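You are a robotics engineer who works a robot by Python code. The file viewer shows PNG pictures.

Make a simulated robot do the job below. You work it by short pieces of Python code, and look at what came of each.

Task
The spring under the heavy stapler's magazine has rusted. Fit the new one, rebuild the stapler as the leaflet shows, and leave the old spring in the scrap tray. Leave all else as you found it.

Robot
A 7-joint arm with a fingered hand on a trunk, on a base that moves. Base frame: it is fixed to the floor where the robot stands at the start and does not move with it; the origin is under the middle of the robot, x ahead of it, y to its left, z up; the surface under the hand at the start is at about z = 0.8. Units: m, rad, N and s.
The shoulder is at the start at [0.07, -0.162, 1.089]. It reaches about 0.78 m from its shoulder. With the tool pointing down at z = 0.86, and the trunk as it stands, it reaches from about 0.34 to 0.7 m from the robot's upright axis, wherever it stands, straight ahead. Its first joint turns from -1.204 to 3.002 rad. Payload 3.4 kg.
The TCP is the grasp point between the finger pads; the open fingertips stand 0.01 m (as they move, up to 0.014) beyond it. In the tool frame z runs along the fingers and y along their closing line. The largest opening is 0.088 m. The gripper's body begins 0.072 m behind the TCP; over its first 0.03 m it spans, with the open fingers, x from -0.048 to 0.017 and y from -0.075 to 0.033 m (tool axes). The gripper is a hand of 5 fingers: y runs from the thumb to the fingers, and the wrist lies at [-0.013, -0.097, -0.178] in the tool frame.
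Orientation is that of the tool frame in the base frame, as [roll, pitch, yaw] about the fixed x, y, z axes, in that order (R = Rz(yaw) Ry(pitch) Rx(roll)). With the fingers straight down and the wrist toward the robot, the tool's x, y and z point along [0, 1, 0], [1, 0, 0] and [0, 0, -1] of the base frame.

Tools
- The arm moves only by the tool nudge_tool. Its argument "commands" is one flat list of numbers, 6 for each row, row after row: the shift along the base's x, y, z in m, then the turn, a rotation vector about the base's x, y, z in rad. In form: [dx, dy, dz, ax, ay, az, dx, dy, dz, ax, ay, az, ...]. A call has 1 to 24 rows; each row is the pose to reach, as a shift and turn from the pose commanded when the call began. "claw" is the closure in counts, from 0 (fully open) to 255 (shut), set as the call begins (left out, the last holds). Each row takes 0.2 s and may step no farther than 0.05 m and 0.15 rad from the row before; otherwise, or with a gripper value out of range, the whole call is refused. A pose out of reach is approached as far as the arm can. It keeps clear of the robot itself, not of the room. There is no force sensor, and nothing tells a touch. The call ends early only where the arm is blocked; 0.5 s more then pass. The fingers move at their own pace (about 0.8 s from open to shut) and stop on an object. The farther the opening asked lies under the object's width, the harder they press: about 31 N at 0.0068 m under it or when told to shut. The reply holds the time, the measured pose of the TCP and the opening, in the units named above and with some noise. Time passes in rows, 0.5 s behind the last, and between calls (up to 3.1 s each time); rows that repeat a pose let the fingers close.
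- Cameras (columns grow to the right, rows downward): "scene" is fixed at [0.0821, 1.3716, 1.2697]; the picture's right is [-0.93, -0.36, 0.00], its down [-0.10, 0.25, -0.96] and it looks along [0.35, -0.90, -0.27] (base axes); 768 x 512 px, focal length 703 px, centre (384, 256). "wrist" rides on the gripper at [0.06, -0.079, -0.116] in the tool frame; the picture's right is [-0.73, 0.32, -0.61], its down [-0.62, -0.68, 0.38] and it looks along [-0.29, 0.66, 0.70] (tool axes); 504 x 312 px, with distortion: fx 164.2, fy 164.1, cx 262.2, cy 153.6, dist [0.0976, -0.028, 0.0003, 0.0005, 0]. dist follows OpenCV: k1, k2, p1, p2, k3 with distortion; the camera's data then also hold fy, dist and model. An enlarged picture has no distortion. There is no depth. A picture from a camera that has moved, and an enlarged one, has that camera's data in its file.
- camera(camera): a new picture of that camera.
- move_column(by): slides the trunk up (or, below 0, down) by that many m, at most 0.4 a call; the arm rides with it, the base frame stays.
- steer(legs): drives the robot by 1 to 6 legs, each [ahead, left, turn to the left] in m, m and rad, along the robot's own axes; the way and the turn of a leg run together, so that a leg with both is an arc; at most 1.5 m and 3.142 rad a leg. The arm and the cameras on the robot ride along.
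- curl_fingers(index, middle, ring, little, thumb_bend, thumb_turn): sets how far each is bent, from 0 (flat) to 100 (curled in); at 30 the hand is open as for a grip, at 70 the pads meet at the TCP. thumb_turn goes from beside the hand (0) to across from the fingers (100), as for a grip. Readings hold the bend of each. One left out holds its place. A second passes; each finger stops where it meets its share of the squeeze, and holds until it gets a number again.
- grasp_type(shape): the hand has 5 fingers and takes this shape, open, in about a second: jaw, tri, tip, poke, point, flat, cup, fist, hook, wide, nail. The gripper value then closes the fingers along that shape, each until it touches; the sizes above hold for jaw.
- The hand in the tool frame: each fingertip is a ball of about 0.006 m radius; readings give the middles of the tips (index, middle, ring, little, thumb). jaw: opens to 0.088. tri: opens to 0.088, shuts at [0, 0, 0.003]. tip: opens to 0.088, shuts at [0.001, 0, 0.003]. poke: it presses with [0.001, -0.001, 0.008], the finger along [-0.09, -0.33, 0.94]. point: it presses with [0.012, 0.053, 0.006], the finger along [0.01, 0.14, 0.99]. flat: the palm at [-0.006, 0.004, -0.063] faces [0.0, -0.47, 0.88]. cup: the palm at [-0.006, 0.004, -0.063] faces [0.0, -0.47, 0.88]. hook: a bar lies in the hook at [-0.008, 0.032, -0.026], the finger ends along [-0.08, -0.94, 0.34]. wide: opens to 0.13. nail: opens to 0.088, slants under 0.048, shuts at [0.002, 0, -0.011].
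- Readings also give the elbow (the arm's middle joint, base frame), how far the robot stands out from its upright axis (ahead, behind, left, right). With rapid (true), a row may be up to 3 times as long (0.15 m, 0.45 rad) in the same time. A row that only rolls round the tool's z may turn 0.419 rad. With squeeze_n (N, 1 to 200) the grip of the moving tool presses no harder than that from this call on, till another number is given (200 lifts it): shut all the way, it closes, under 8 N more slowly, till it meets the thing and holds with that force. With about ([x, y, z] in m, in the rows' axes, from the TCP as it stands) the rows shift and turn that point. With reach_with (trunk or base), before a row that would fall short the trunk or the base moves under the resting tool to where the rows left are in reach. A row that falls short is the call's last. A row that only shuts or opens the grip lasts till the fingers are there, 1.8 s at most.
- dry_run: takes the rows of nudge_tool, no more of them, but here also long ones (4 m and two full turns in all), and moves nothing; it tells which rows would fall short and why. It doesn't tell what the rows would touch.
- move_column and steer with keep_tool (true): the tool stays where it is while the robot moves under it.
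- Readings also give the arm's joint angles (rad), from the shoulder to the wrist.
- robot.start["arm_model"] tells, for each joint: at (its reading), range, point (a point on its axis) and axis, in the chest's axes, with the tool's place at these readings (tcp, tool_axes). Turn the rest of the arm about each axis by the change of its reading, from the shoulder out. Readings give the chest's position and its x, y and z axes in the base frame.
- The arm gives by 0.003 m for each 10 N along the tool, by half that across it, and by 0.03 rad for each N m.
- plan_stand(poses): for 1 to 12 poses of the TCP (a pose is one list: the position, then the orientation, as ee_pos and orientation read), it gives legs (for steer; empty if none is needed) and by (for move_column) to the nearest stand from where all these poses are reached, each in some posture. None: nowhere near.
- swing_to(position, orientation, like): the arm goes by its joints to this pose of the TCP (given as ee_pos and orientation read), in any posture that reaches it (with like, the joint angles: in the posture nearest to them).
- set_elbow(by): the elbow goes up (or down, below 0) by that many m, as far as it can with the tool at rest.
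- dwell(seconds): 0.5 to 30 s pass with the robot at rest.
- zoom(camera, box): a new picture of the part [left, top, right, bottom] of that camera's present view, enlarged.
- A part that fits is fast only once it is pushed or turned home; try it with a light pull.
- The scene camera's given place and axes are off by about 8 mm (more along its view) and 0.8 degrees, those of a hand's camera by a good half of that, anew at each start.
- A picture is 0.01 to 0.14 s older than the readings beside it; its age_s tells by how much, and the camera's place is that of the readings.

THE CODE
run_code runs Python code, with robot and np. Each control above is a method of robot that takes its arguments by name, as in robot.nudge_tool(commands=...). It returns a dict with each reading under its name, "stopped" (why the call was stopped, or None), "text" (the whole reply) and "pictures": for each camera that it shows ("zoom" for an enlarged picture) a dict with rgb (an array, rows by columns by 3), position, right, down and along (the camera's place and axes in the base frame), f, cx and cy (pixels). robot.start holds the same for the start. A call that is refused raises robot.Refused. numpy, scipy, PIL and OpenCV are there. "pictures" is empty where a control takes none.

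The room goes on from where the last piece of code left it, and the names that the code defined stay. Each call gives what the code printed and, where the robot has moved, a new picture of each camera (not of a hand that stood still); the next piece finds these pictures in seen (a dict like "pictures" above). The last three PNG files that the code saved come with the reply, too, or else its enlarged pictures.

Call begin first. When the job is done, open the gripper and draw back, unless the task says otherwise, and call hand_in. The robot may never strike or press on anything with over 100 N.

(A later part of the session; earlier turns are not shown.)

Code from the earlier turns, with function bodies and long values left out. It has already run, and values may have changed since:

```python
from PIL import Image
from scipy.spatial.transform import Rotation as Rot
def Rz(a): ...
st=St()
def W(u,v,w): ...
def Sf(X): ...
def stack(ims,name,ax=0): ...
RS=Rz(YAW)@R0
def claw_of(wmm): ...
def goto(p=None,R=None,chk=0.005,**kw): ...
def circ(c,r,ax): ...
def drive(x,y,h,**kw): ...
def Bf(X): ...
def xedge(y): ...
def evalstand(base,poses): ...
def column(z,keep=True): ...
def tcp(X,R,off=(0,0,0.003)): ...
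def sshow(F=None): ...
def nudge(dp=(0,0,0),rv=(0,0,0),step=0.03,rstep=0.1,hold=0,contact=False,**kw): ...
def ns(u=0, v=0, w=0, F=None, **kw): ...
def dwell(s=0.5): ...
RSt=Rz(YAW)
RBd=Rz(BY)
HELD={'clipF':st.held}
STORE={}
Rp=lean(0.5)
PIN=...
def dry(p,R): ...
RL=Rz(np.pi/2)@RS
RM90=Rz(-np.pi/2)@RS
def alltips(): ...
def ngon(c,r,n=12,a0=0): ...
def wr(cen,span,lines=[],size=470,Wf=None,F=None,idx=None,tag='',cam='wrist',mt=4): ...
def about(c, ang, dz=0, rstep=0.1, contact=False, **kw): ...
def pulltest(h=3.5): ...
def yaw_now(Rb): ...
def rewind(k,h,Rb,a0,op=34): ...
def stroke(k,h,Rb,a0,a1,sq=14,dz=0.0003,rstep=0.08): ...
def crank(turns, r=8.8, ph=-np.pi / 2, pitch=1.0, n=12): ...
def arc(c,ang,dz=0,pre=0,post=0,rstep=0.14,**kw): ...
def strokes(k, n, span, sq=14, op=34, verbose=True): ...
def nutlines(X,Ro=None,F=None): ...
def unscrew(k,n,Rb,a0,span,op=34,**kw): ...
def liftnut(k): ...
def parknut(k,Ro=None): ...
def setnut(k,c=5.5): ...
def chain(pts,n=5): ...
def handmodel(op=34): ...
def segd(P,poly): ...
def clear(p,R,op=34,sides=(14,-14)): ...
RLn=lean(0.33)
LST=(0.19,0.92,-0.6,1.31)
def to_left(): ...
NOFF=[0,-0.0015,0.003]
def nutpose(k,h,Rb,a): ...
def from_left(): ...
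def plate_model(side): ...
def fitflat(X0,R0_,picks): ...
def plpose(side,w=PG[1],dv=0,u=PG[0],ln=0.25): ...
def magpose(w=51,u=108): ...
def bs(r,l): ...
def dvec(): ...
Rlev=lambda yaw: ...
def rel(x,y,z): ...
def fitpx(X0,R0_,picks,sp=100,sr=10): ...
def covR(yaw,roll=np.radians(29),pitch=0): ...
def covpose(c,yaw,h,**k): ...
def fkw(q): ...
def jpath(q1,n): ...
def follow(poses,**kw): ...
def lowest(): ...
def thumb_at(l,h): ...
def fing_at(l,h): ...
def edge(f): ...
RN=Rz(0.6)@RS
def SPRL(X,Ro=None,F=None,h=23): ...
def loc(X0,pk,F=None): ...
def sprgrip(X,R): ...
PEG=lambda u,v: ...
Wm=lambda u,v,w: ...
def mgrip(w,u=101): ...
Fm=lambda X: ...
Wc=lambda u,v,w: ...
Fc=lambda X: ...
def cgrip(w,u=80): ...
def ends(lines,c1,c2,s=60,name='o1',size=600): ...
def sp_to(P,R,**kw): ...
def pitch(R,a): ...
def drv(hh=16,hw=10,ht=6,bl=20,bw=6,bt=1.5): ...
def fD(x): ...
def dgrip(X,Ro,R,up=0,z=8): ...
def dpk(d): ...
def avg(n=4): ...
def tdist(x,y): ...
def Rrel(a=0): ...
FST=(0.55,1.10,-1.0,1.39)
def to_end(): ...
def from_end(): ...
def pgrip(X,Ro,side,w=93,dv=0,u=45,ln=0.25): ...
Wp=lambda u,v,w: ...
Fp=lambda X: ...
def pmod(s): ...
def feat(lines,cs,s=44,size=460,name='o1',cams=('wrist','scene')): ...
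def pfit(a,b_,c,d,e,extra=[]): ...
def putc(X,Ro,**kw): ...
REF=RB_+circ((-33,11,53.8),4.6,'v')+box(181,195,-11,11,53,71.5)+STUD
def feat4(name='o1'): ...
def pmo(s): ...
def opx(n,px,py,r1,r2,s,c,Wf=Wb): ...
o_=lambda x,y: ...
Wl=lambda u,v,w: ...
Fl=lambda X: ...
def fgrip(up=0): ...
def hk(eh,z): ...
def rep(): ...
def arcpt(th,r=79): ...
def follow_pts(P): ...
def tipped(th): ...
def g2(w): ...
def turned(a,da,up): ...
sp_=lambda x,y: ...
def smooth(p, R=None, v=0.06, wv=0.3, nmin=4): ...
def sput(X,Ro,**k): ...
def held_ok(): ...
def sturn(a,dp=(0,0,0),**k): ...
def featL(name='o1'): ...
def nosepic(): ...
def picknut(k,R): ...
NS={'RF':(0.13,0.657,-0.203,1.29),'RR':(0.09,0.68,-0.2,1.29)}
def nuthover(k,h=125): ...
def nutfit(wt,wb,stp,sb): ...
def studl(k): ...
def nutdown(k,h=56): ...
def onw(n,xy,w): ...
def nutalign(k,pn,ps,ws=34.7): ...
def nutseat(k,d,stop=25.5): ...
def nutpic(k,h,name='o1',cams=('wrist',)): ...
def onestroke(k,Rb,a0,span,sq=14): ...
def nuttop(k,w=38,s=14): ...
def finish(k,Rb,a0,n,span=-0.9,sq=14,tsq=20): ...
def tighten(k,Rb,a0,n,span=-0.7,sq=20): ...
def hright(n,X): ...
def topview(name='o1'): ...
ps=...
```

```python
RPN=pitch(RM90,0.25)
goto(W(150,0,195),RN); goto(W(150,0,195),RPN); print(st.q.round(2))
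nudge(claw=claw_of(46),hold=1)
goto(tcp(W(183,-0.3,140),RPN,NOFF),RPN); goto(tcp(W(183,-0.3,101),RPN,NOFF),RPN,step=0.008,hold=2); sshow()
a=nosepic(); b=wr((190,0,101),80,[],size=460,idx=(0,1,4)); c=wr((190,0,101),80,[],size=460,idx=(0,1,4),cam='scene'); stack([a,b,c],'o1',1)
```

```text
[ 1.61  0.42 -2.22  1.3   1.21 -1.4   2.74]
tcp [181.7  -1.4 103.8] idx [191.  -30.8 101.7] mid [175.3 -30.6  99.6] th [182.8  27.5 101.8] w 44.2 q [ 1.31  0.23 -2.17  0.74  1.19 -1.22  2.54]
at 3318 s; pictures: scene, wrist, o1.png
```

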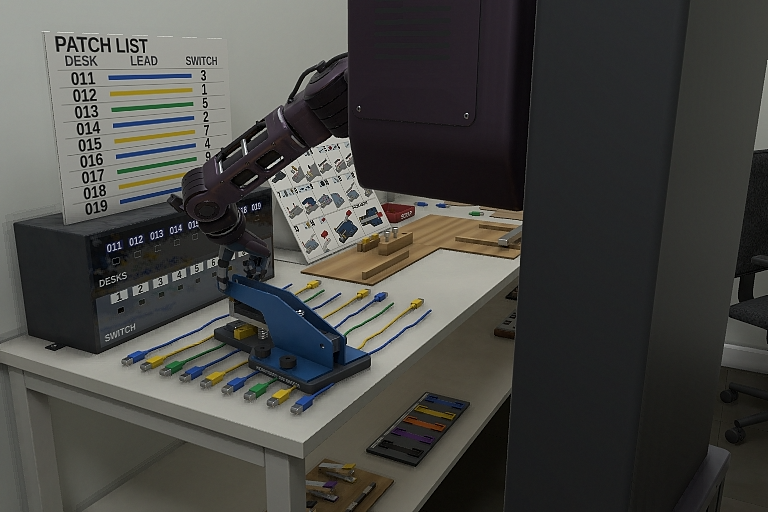

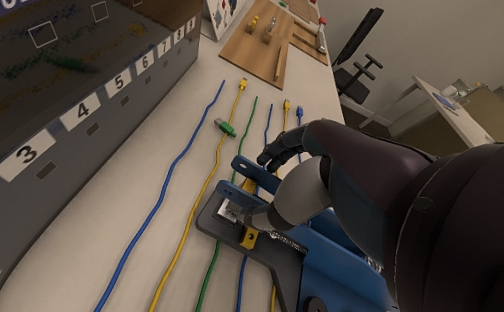

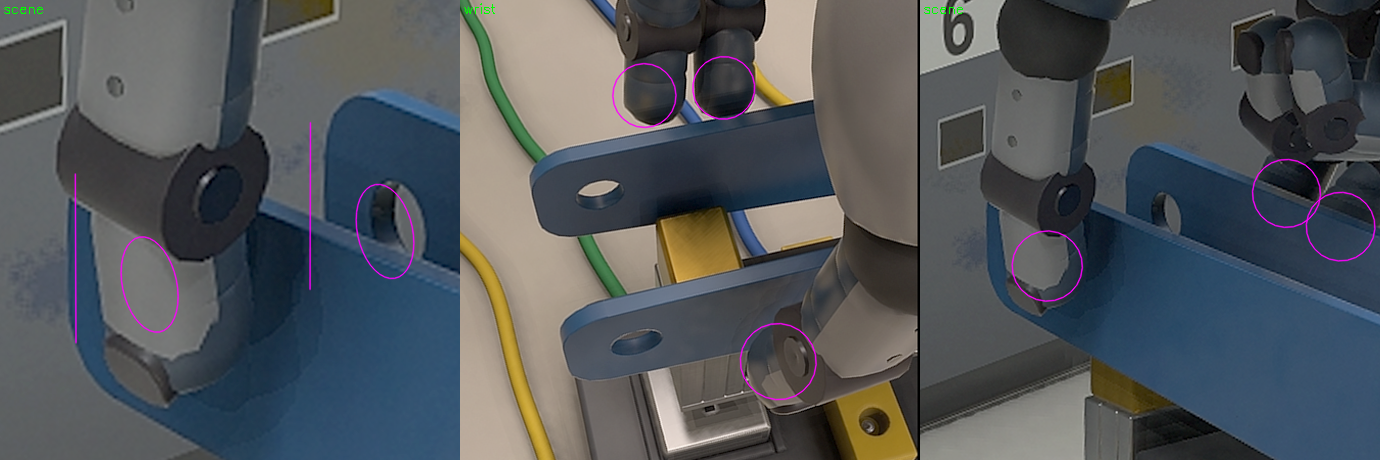

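```python
ns(0,1.0,0,hold=1)
ims=[]
for o in (31,28):
    nudge(claw=claw_of(o),squeeze_n=20,hold=4,contact=True); sshow(); print((st.dev@RSt*1000).round(1)); ims.append(nosepic())
nudge(claw=claw_of(44),hold=3,contact=True); ims.append(nosepic()); stack(ims,'o1',1)
```

```text
tcp [181.7  -0.3 103.6] idx [189.  -21.5 102.6] mid [174.8 -22.8  98.1] th [182.1  23.2 101. ] w 31.3 q [ 1.31  0.23 -2.17  0.74  1.19 -1.22  2.54]
[ 0.3  0.1 -0.3]
tcp [181.7  -0.3 103.6] idx [189.  -21.5 102.6] mid [176.1 -22.4  98.1] th [182.7  21.4 100.9] w 28.6 q [ 1.31  0.23 -2.17  0.74  1.19 -1.22  2.54]
[ 0.2  0.1 -0.1]
at 3323 s; pictures: scene, wrist, o1.png
```

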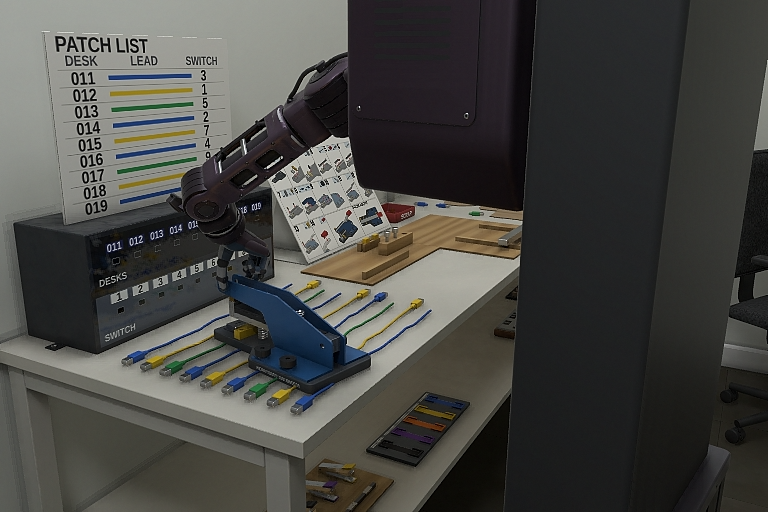

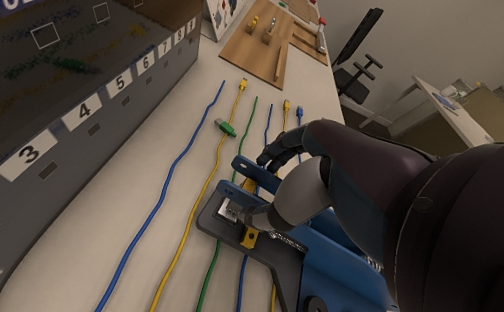

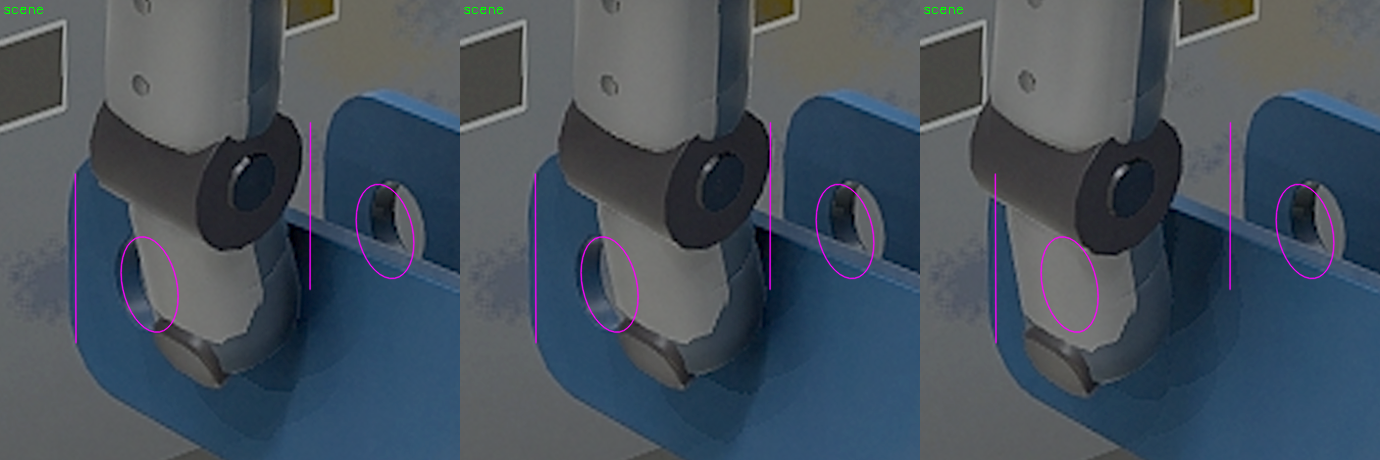

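```python
ims=[]
nudge(claw=claw_of(24),squeeze_n=32,hold=5,contact=True); sshow(); print((st.dev@RSt*1000).round(1)); ims.append(nosepic())
nudge(hold=8,contact=True); sshow(); ims.append(nosepic())
nudge(claw=claw_of(44),hold=3,contact=True); ims.append(nosepic()); stack(ims,'o1',1)
```

```text
tcp [181.7  -0.3 103.6] idx [191.2 -22.9 101.4] mid [176.5 -21.9  98.5] th [182.7  20.9  99.7] w 28.0 q [ 1.31  0.22 -2.17  0.74  1.19 -1.22  2.54]
[ 0.2  0.3 -0.2]
tcp [181.7  -0.3 103.6] idx [191.2 -22.9 101.4] mid [176.5 -21.9  98.5] th [182.3  19.2 100.5] w 27.7 q [ 1.31  0.23 -2.17  0.74  1.19 -1.22  2.54]
at 3330 s; pictures: scene, wrist, o1.png
```

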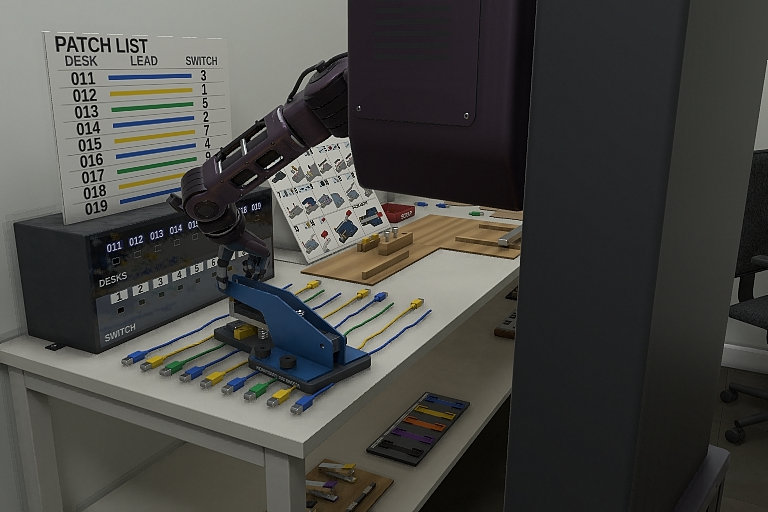

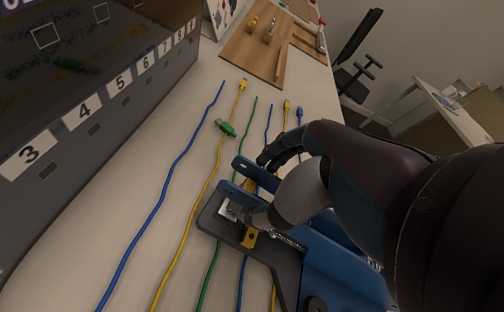

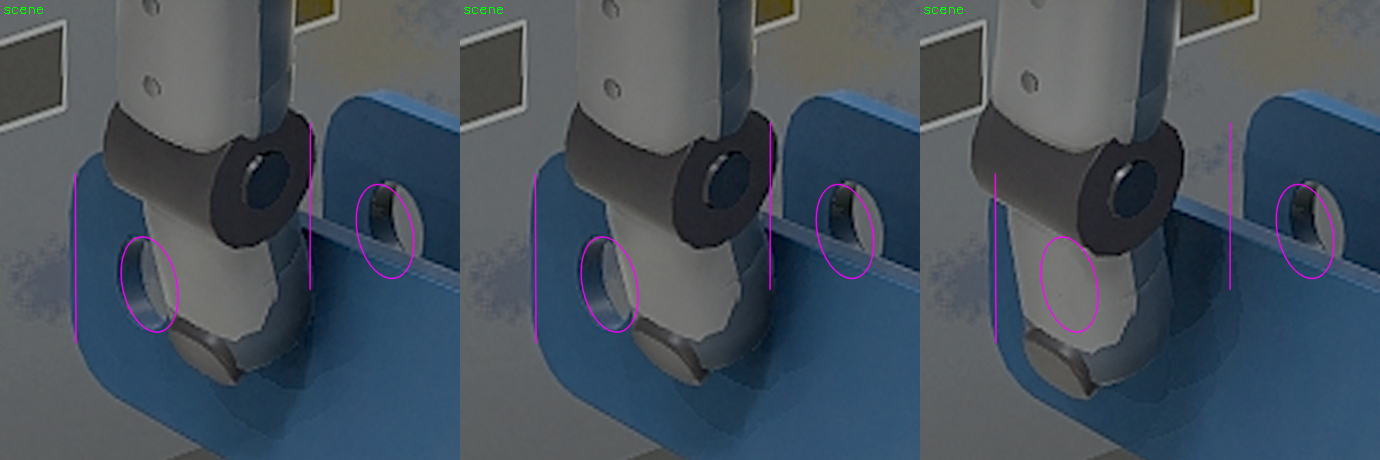

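```python
ims=[]
nudge(claw=claw_of(22),squeeze_n=32,hold=5,contact=True); dwell(8); sshow(); ims.append(nosepic())
dwell(12); sshow(); ims.append(nosepic())
nudge(claw=claw_of(44),hold=3,contact=True); ims.append(nosepic()); stack(ims,'o1',1)
```

```text
tcp [181.7  -0.3 103.6] idx [190.2 -24.2 101.9] mid [176.6 -24.6  96.9] th [182.1  17.8 101.9] w 25.0 q [ 1.31  0.22 -2.17  0.74  1.19 -1.22  2.54]
tcp [181.7  -0.3 103.6] idx [190.2 -24.2 101.9] mid [176.6 -24.6  96.9] th [182.5  17.5 100.4] w 24.7 q [ 1.31  0.22 -2.17  0.74  1.19 -1.22  2.54]
at 3354 s; pictures: scene, wrist, o1.png
```

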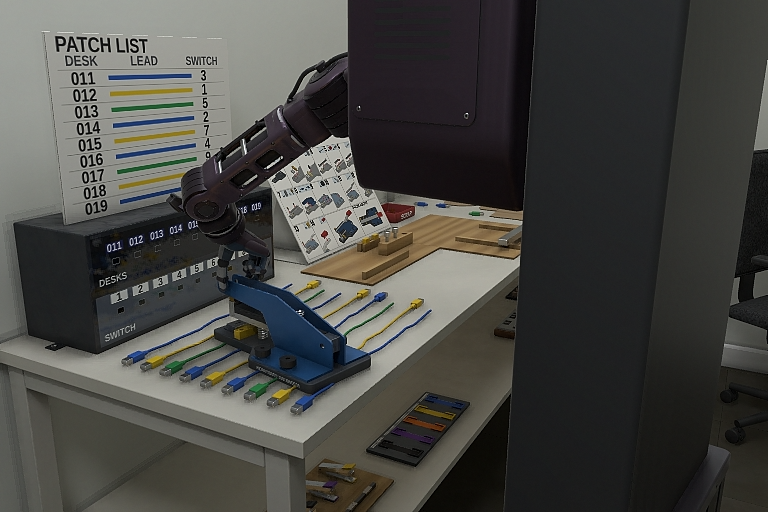

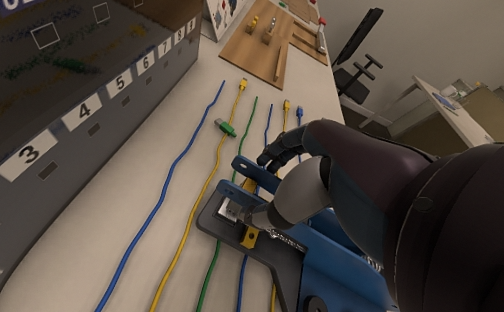

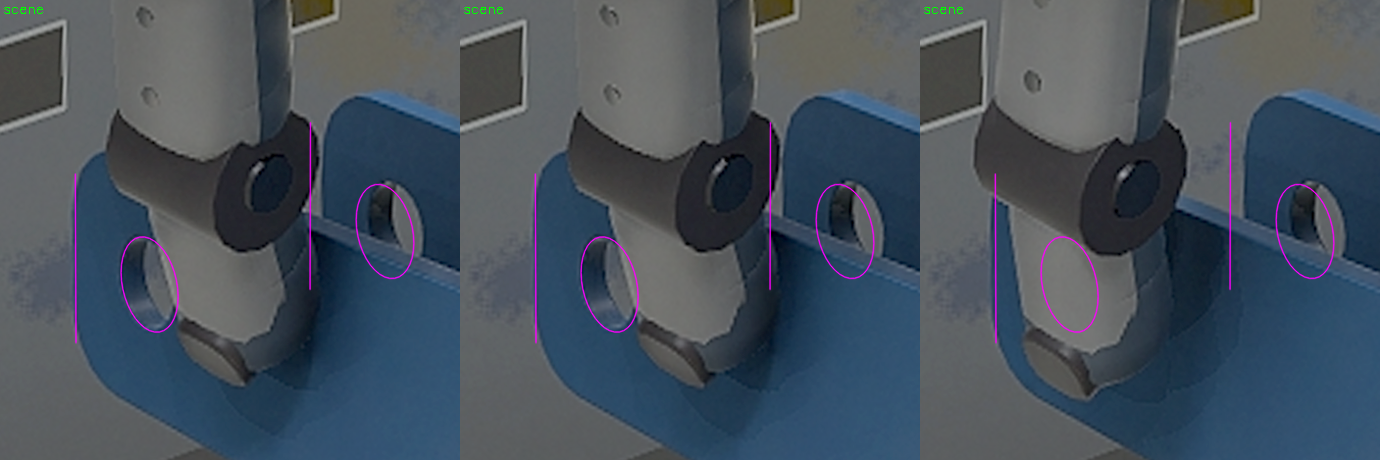

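```python
goto(tcp(W(183,-0.3,150),RPN,NOFF),RPN,step=0.012); goto(W(150,0,200),RPN); goto(W(120,0,215),RN); nudge(claw=claw_of(34),hold=1)
n1=nosepic()
column(LST[3]); drive(*LST[:3]); print(Sf(st.p).round(0),st.q.round(2))
p,R=nutpose('LR',160,RLn,0.86); goto(p+[0,0,0.04],R); goto(p,R); print(st.q.round(2))
p,R=nutpose('LR',60,RLn,0.86); goto(p,R,step=0.02); p,R=nutpose('LR',33,RLn,0.86); goto(p,R,step=0.007,hold=1); print(st.q.round(2),(st.dev@RSt*1000).round(1))
tighten('LR',RLn,0.86,2,span=-0.8,sq=22)
stack([n1,nosepic()],'o2',1)
```

```text
[ 16. -42. 214.] [ 1.68  0.93 -2.16  1.56  1.59 -0.43  0.09]
[ 1.5   0.84 -2.08  1.77  0.89 -0.38  0.18]
[ 1.11  0.69 -1.94  1.39  0.65 -0.21  0.22] [ 2.  -0.2 -1.1]
LR turns -0.71 [[0.8, 0.6, 0.4, 3.1, 13.0]]
LR turns -0.84 [[-1.5, 2.3, -1.4, 3.8, 13.2]]
at 3386 s; pictures: scene, wrist, o1.png, o2.png
```

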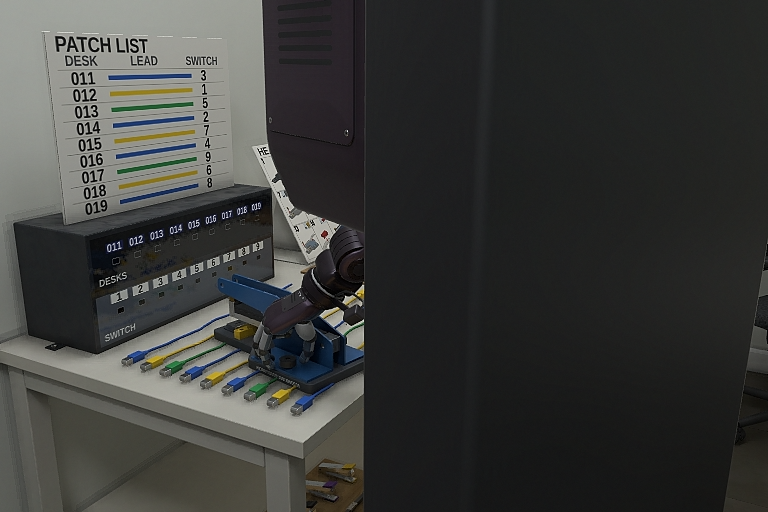

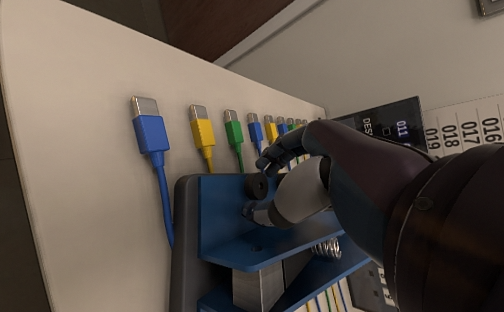

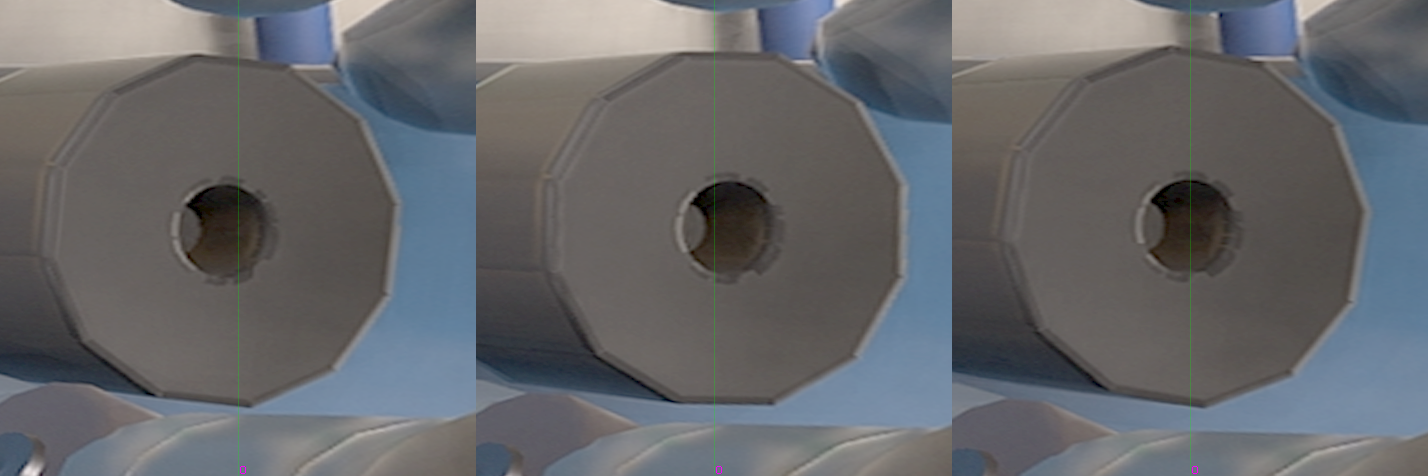

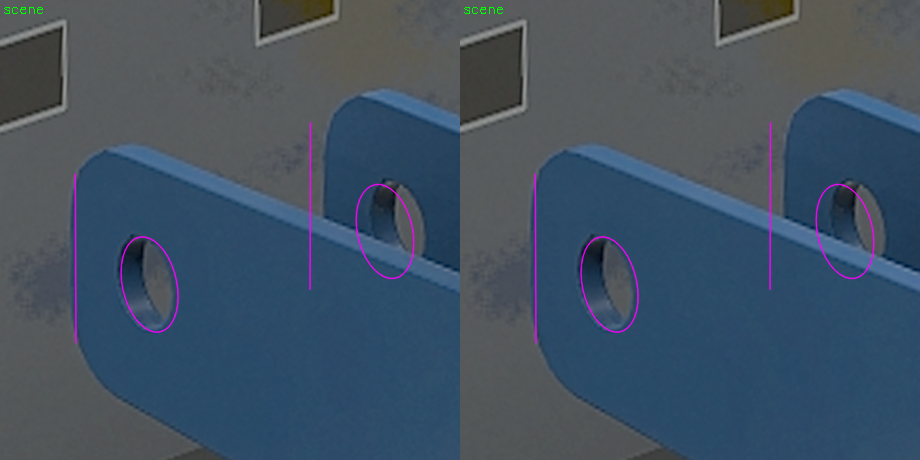

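```python
ns(0,0,130,step=0.015); goto(W(0,20,215),RN); print(st.q.round(2))
drive(0.10,0.80,-0.25); drive(*NS['RR'][:3]); column(NS['RR'][3]); print(Sf(st.p).round(0),st.q.round(2))
def nutgo(k,Rb,a0):
    p,R=nutpose(k,160,Rb,a0); goto(p+[0,0,0.03],R); goto(p,R)
    p,R=nutpose(k,60,Rb,a0); goto(p,R,step=0.02); p,R=nutpose(k,33,Rb,a0); goto(p,R,step=0.007,hold=1); print(st.q.round(2),(st.dev@RSt*1000).round(1))
nutgo('RR',RS,0.65)
ims=[nuttop('RR')]
for i in range(2):
    rewind('RR',33,RS,-0.35); strokes('RR',1,1.0,sq=20); rewind('RR',33,RS,0.65); ims.append(nuttop('RR'))
stack(ims,'o1',1); stack([n1,nosepic()],'o2',1)
```

```text
[ 1.55  0.93 -1.95  1.64  1.68 -0.54 -0.22]
[ 70. -32. 215.] [ 1.6   0.94 -1.96  1.67  1.69 -0.58 -0.21]
[ 1.02  0.93 -1.84  1.68  0.39 -0.44  1.02] [-0.2 -0.4 -1.3]
RR turns -0.01 [[-0.7, 2.0, 1.1, 3.1, 14.3]]
RR turns 0.15 [[1.4, -0.0, 0.6, 4.2, 15.6]]
at 3420 s; pictures: scene, wrist, o1.png, o2.png
```

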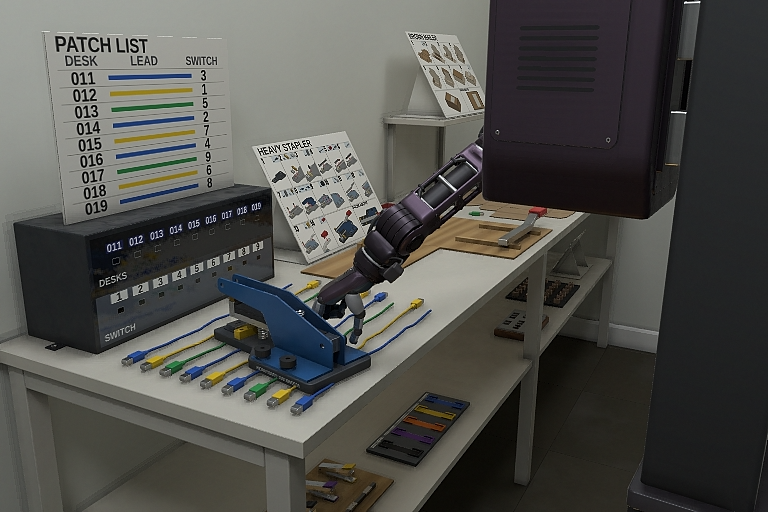

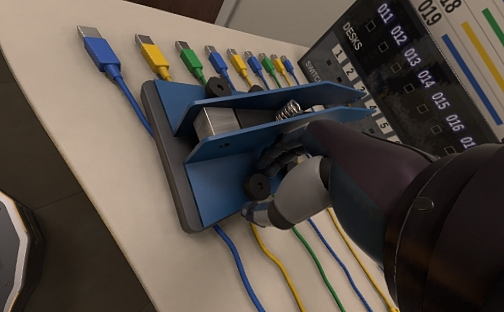

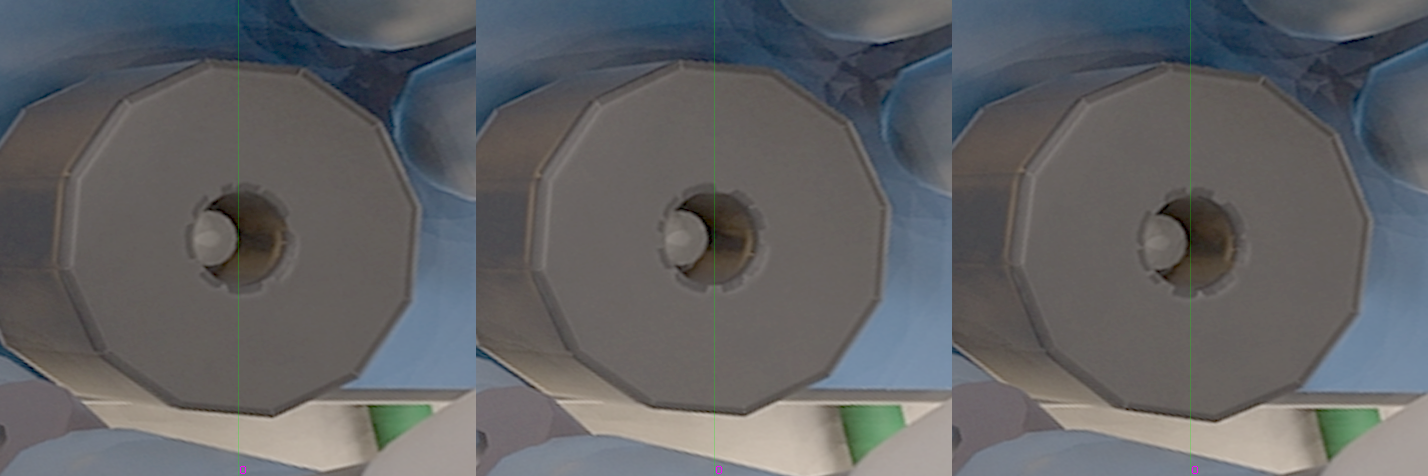

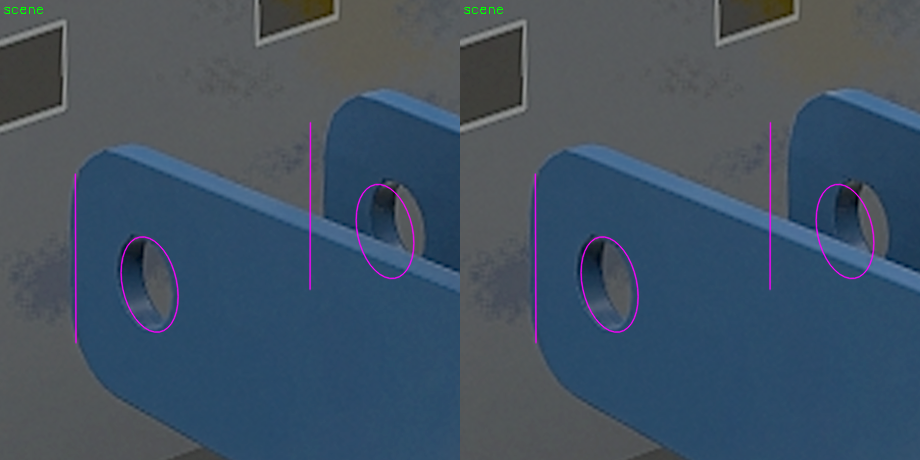

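```python
ns(0,0,130,step=0.015); goto(W(20,-30,215),RN)
drive(0.17,0.80,-0.30); column(1.30); print(Sf(st.p).round(0))
def pinchgo():
    goto(W(150,0,200),RN); goto(W(150,0,200),RPN); nudge(claw=claw_of(46),hold=1)
    goto(tcp(W(183,0.7,140),RPN,NOFF),RPN); goto(tcp(W(183,0.7,101),RPN,NOFF),RPN,step=0.008,hold=2); sshow()
def pinchoff():
    nudge(claw=claw_of(46),hold=2,contact=True); goto(tcp(W(183,0.7,150),RPN,NOFF),RPN,step=0.012); goto(W(150,0,200),RPN); goto(W(120,0,215),RN); nudge(claw=claw_of(34),hold=1)
pinchgo(); ims=[nosepic()]
for o in (31,28):
    nudge(claw=claw_of(o),squeeze_n=20,hold=4,contact=True); sshow(); ims.append(nosepic())
nudge(claw=claw_of(44),hold=3,contact=True); ims.append(nosepic()); stack(ims,'o1',1)
```

```text
[ 40.  57. 216.]
tcp [182.   -0.4 103.6] idx [190.7 -29.8 102.1] mid [176.1 -29.2 100.2] th [182.9  28.9 101.8] w 45.3 q [ 1.28  0.2  -2.13  0.67  1.17 -1.22  2.5 ]
tcp [182.   -0.4 103.6] idx [190.3 -22.8 103.2] mid [176.3 -22.6  98.2] th [183.2  22.3 102.2] w 32.4 q [ 1.28  0.21 -2.13  0.69  1.16 -1.22  2.52]
tcp [182.   -0.4 103.6] idx [189.9 -21.5 103.4] mid [175.8 -21.2  99.4] th [183.4  21.4 100.9] w 28.8 q [ 1.28  0.21 -2.13  0.69  1.16 -1.22  2.52]
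at 3440 s; pictures: scene, wrist, o1.png
```

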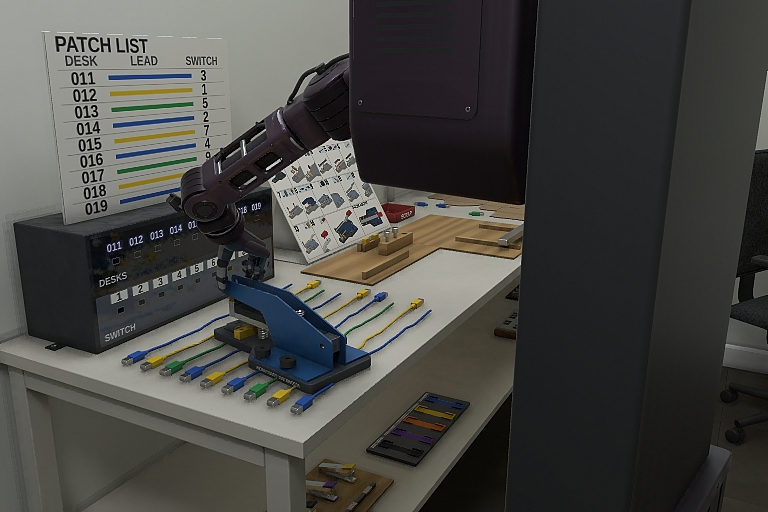

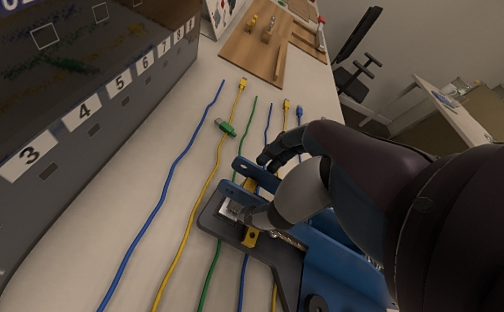

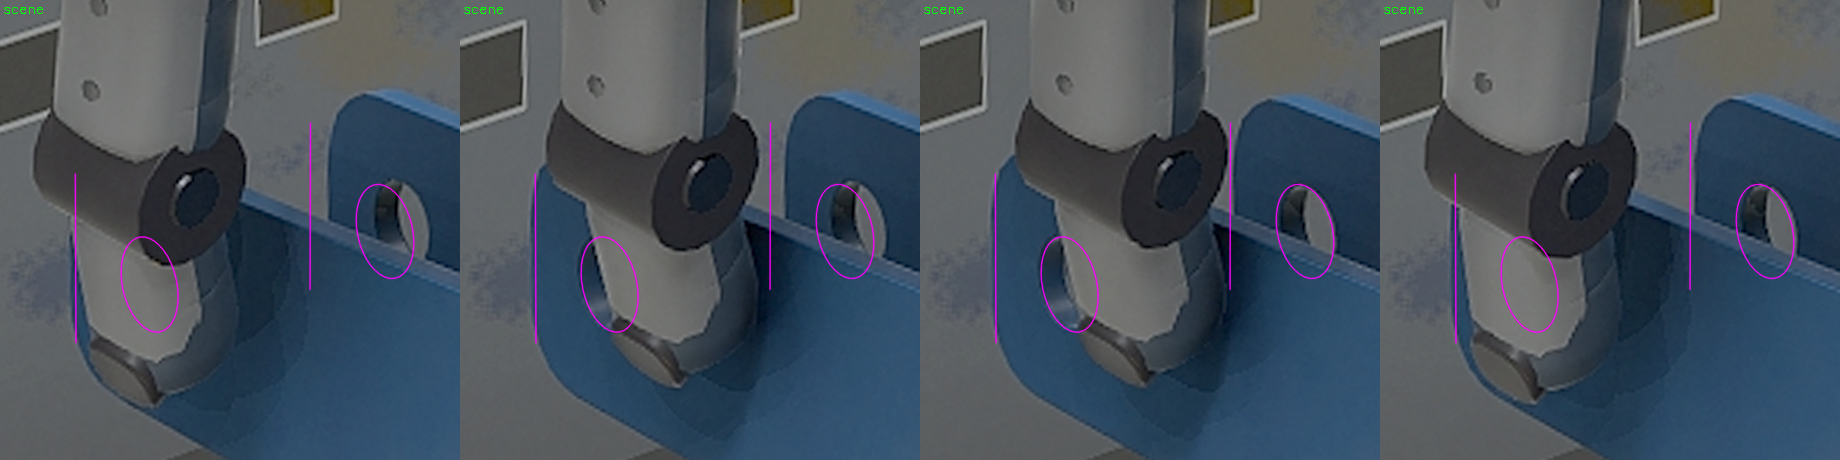

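```python
nudge(claw=claw_of(26.8),squeeze_n=20,hold=5,contact=True); sshow(); a=nosepic()
pinchoff(); b=nosepic()
drive(*NS['RR'][:3]); column(NS['RR'][3]); nutgo('RR',RS,0.65)
tighten('RR',RS,0.65,3,span=-0.8,sq=20)
stack([a,b,nosepic()],'o2',1)
```

```text
tcp [182.   -0.4 103.6] idx [190.2 -19.4 101.7] mid [176.1 -20.4  98.9] th [183.1  20.  101. ] w 26.2 q [ 1.28  0.21 -2.13  0.69  1.16 -1.22  2.51]
[ 1.14  0.93 -1.96  1.73  0.35 -0.45  1.14] [ 0.9 -0.9 -0.1]
RR turns 0.02 [[-1.5, -1.0, -0.0, 0.8, 14.8]]
RR turns -0.1 [[0.0, 2.0, -0.3, 2.4, 15.7]]
RR turns -0.23 [[-0.6, -0.5, -0.4, -0.6, 14.4]]
at 3485 s; pictures: scene, wrist, o1.png, o2.png
```

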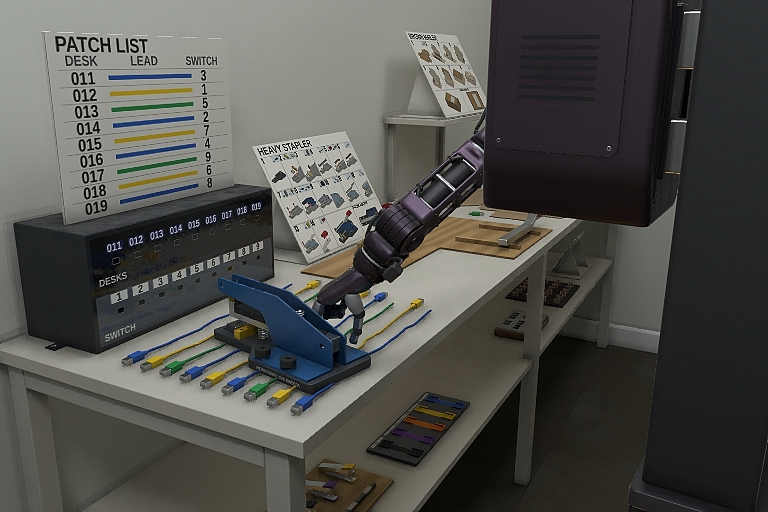

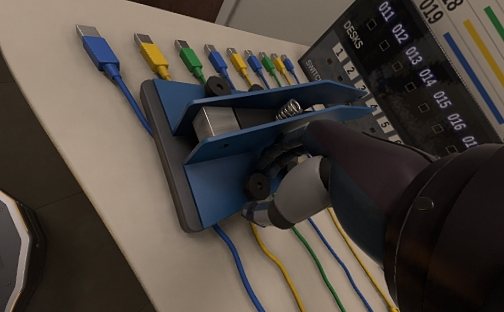

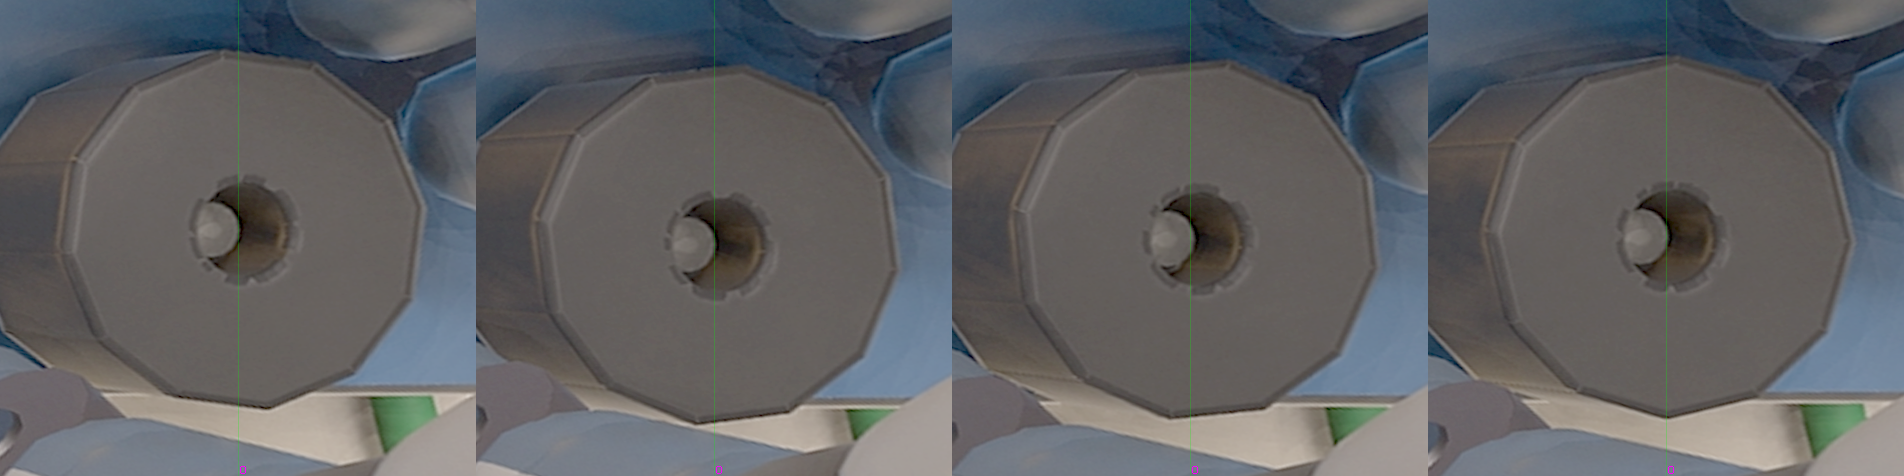

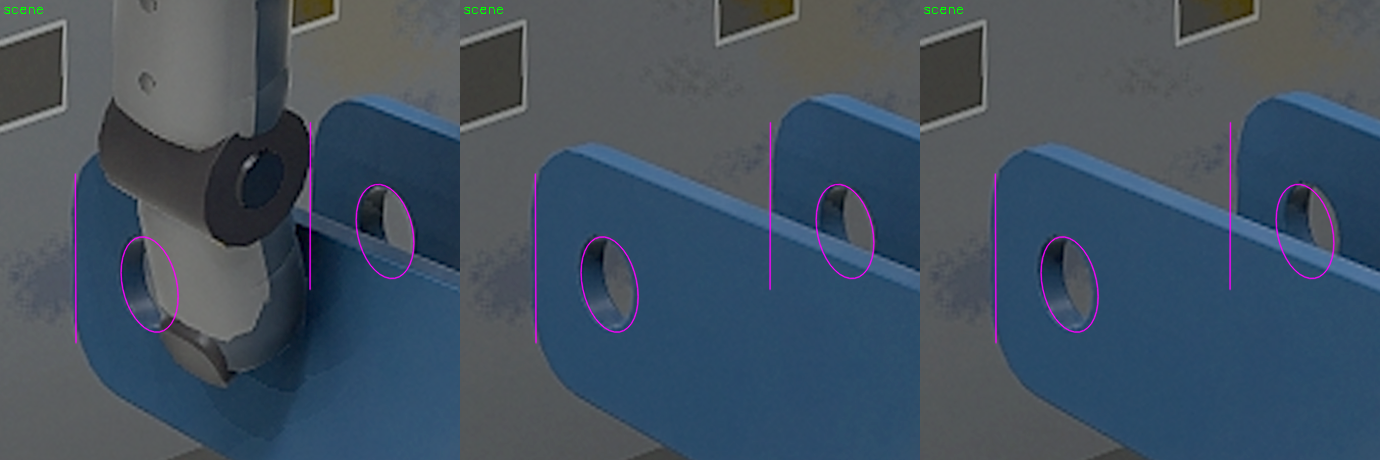

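```python
tighten('RR',RS,0.65,2,span=-0.8,sq=22); os_=Image.open('o1.png').copy(); a=nosepic()
ns(0,0,120,step=0.015); drive(*NS['RF'][:3]); column(NS['RF'][3]); print(NS['RF'],Sf(st.p).round(0))
nutgo('RF',RS,0.65)
tighten('RF',RS,0.65,2,span=-0.7,sq=22)
stack([np.array(os_),np.array(Image.open('o1.png'))],'o1'); stack([a,nosepic()],'o2',1)
```

```text
RR turns -0.36 [[-0.7, -0.2, -0.4, 8.6, 12.6]]
RR turns -0.49 [[-0.4, -0.8, -1.3, 10.2, 14.8]]
(0.13, 0.657, -0.203, 1.29) [ 45. -63. 156.]
[ 1.09  0.88 -1.89  1.64  0.44 -0.43  1.02] [0.3 0.1 0.4]
RF turns -0.11 [[0.3, 1.6, -0.4, 5.5, 13.2]]
RF turns -0.22 [[-1.0, 1.8, 0.1, 6.2, 13.6]]
at 3523 s; pictures: scene, wrist, o1.png, o2.png
```

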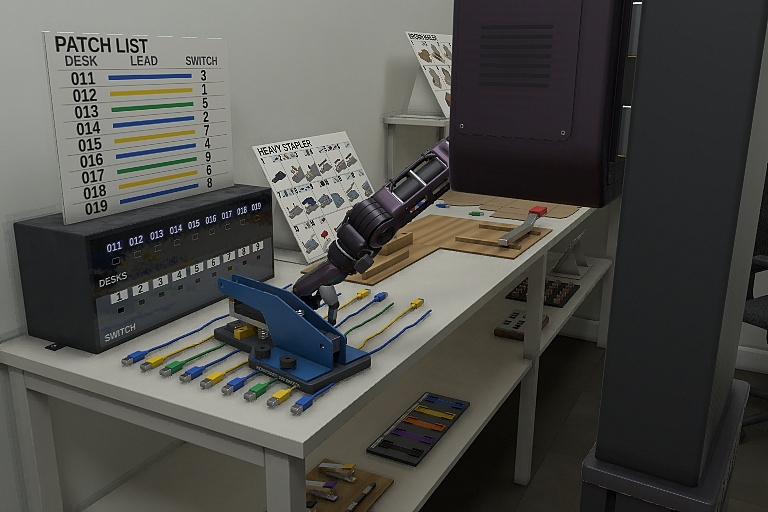

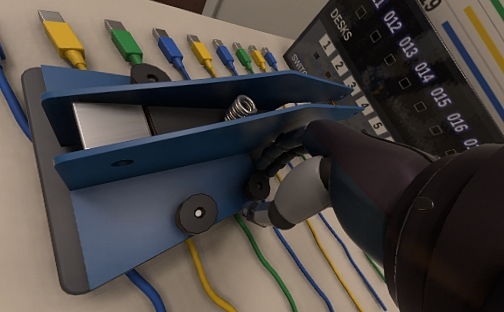

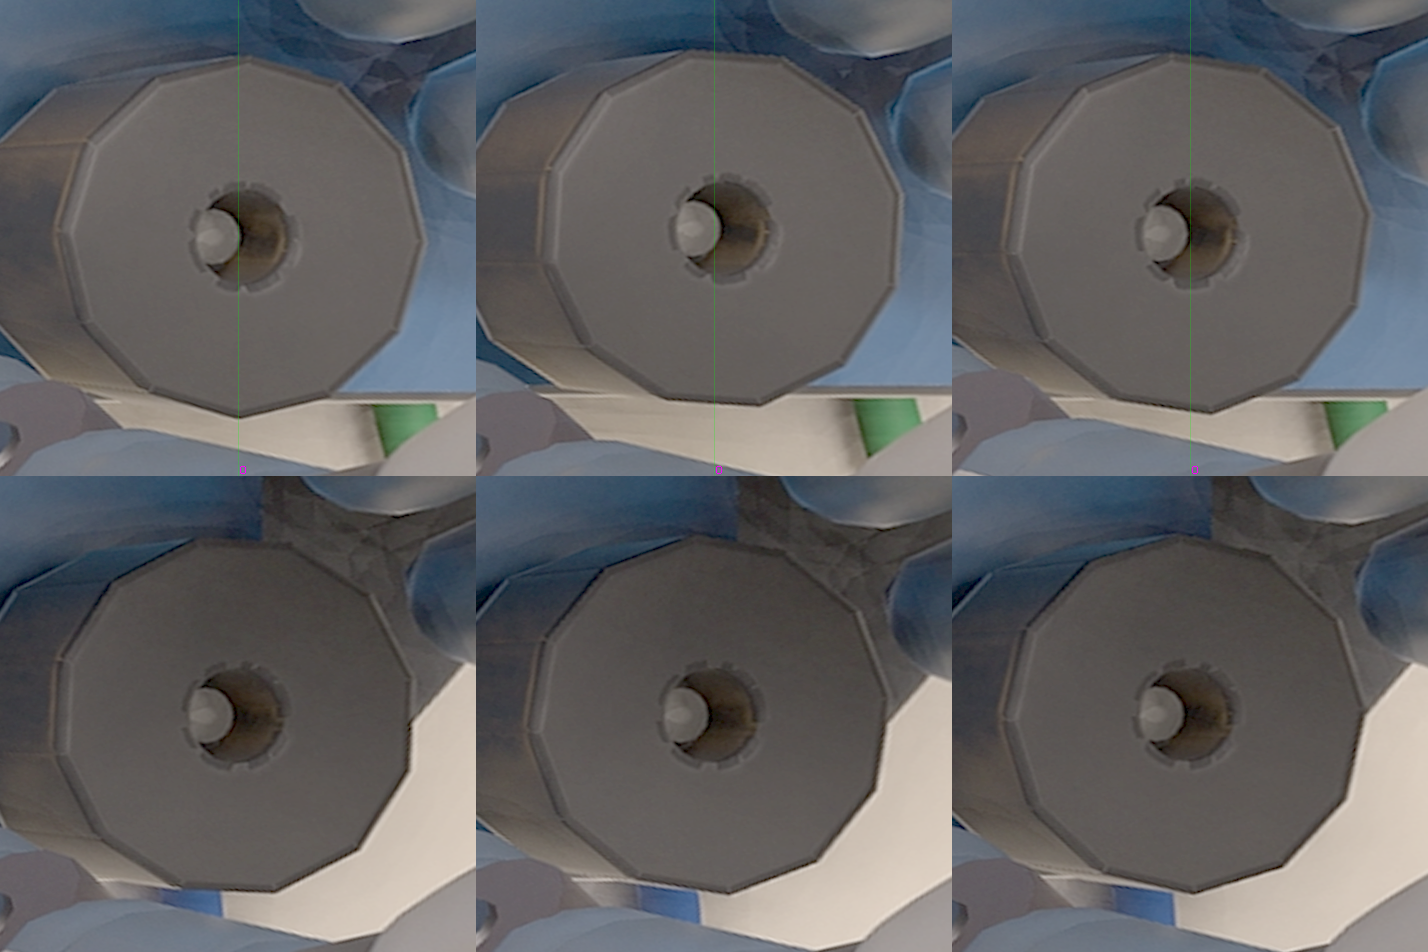

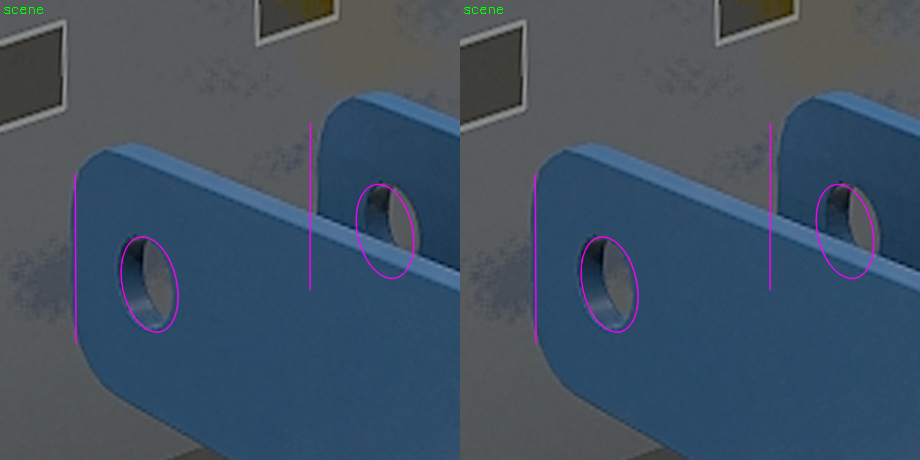

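```python
ns(0,0,120,step=0.015)
print(list(STORE), list(HELD))
for k in STORE:
    if 'pin' in k.lower():
        s=STORE[k]; print(k,Bf(s['tool'][0]).round(1),Bf(s['obj'][0]).round(1),s['base'],s['q'].round(2)); print((RBd.T@s['obj'][1]).round(2)); print((RBd.T@s['tool'][1]).round(2))
print([ (np.min(l,0).round(1).tolist(),np.max(l,0).round(1).tolist()) for l in PIN])
print(np.round(Rot.from_matrix(Rp@RS.T).as_rotvec()@RSt,2))
a=wr((-33,15,54),30,circ((-33,15.5,53.8),4.6,'v')+circ((-33,12.5,53.8),4.6,'v')+REF,size=700,cam='scene',mt=6)
b=wr((-33,-15,54),30,circ((-33,-15.5,53.8),4.6,'v')+circ((-33,-12.5,53.8),4.6,'v')+REF,size=700,mt=6); stack([a,b],'o1',1)
```

```text
['clipF', 'clipR', 'pinF', 'lever', 'pinR', 'nRF', 'nRR', 'nLR', 'nLF', 'plL', 'plR', 'cover'] ['clipF', 'clipR', 'pinF', 'lever', 'nRF', 'nRR', 'nLR', 'nLF', 'plL', 'mag', 'oldspr']
pinF [-2.6 -2.7 58.1] [-1.3  0.1 37.6] [0.0696, 0.0504, -0.136, 1.2] [ 0.52  0.64 -0.95  1.62 -0.36 -0.91  2.65]
[[ 0.54  0.   -0.84]
 [-0.84  0.   -0.54]
 [-0.    1.    0.  ]]
[[ 0.4   0.54  0.74]
 [ 0.26 -0.84  0.47]
 [ 0.88 -0.   -0.48]]
pinR [ -0.9 -47.9  59.9] [ -2.2 -45.6  36.5] [0.0768, 0.0509, -0.126, 1.22] [ 0.52  0.75 -0.98  1.59 -0.28 -0.84  2.64]
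[[ 0.54 -0.   -0.84]
 [-0.84  0.   -0.54]
 [ 0.    1.    0.  ]]
[[ 0.46  0.54  0.7 ]
 [ 0.28 -0.84  0.46]
 [ 0.84 -0.01 -0.54]]
[([-2.6, -28.5, -2.6], [2.6, -28.5, 2.6]), ([-4.0, -26.5, -4.0], [4.0, -26.5, 4.0]), ([-8.0, 26.5, -8.0], [8.0, 26.5, 8.0]), ([-8.0, 15.6, -8.0], [8.0, 15.6, 8.0]), ([4.0, -26.5, 0.0], [4.0, 15.6, 0.0]), ([-4.0, -26.5, 0.0], [-4.0, 15.6, 0.0]), ([0.0, -26.5, 4.0], [0.0, 15.6, 4.0]), ([0.0, -26.5, -4.0], [0.0, 15.6, -4.0])]
[-0.5 -0.  -0. ]
at 3525 s; pictures: scene, wrist, o1.png
```

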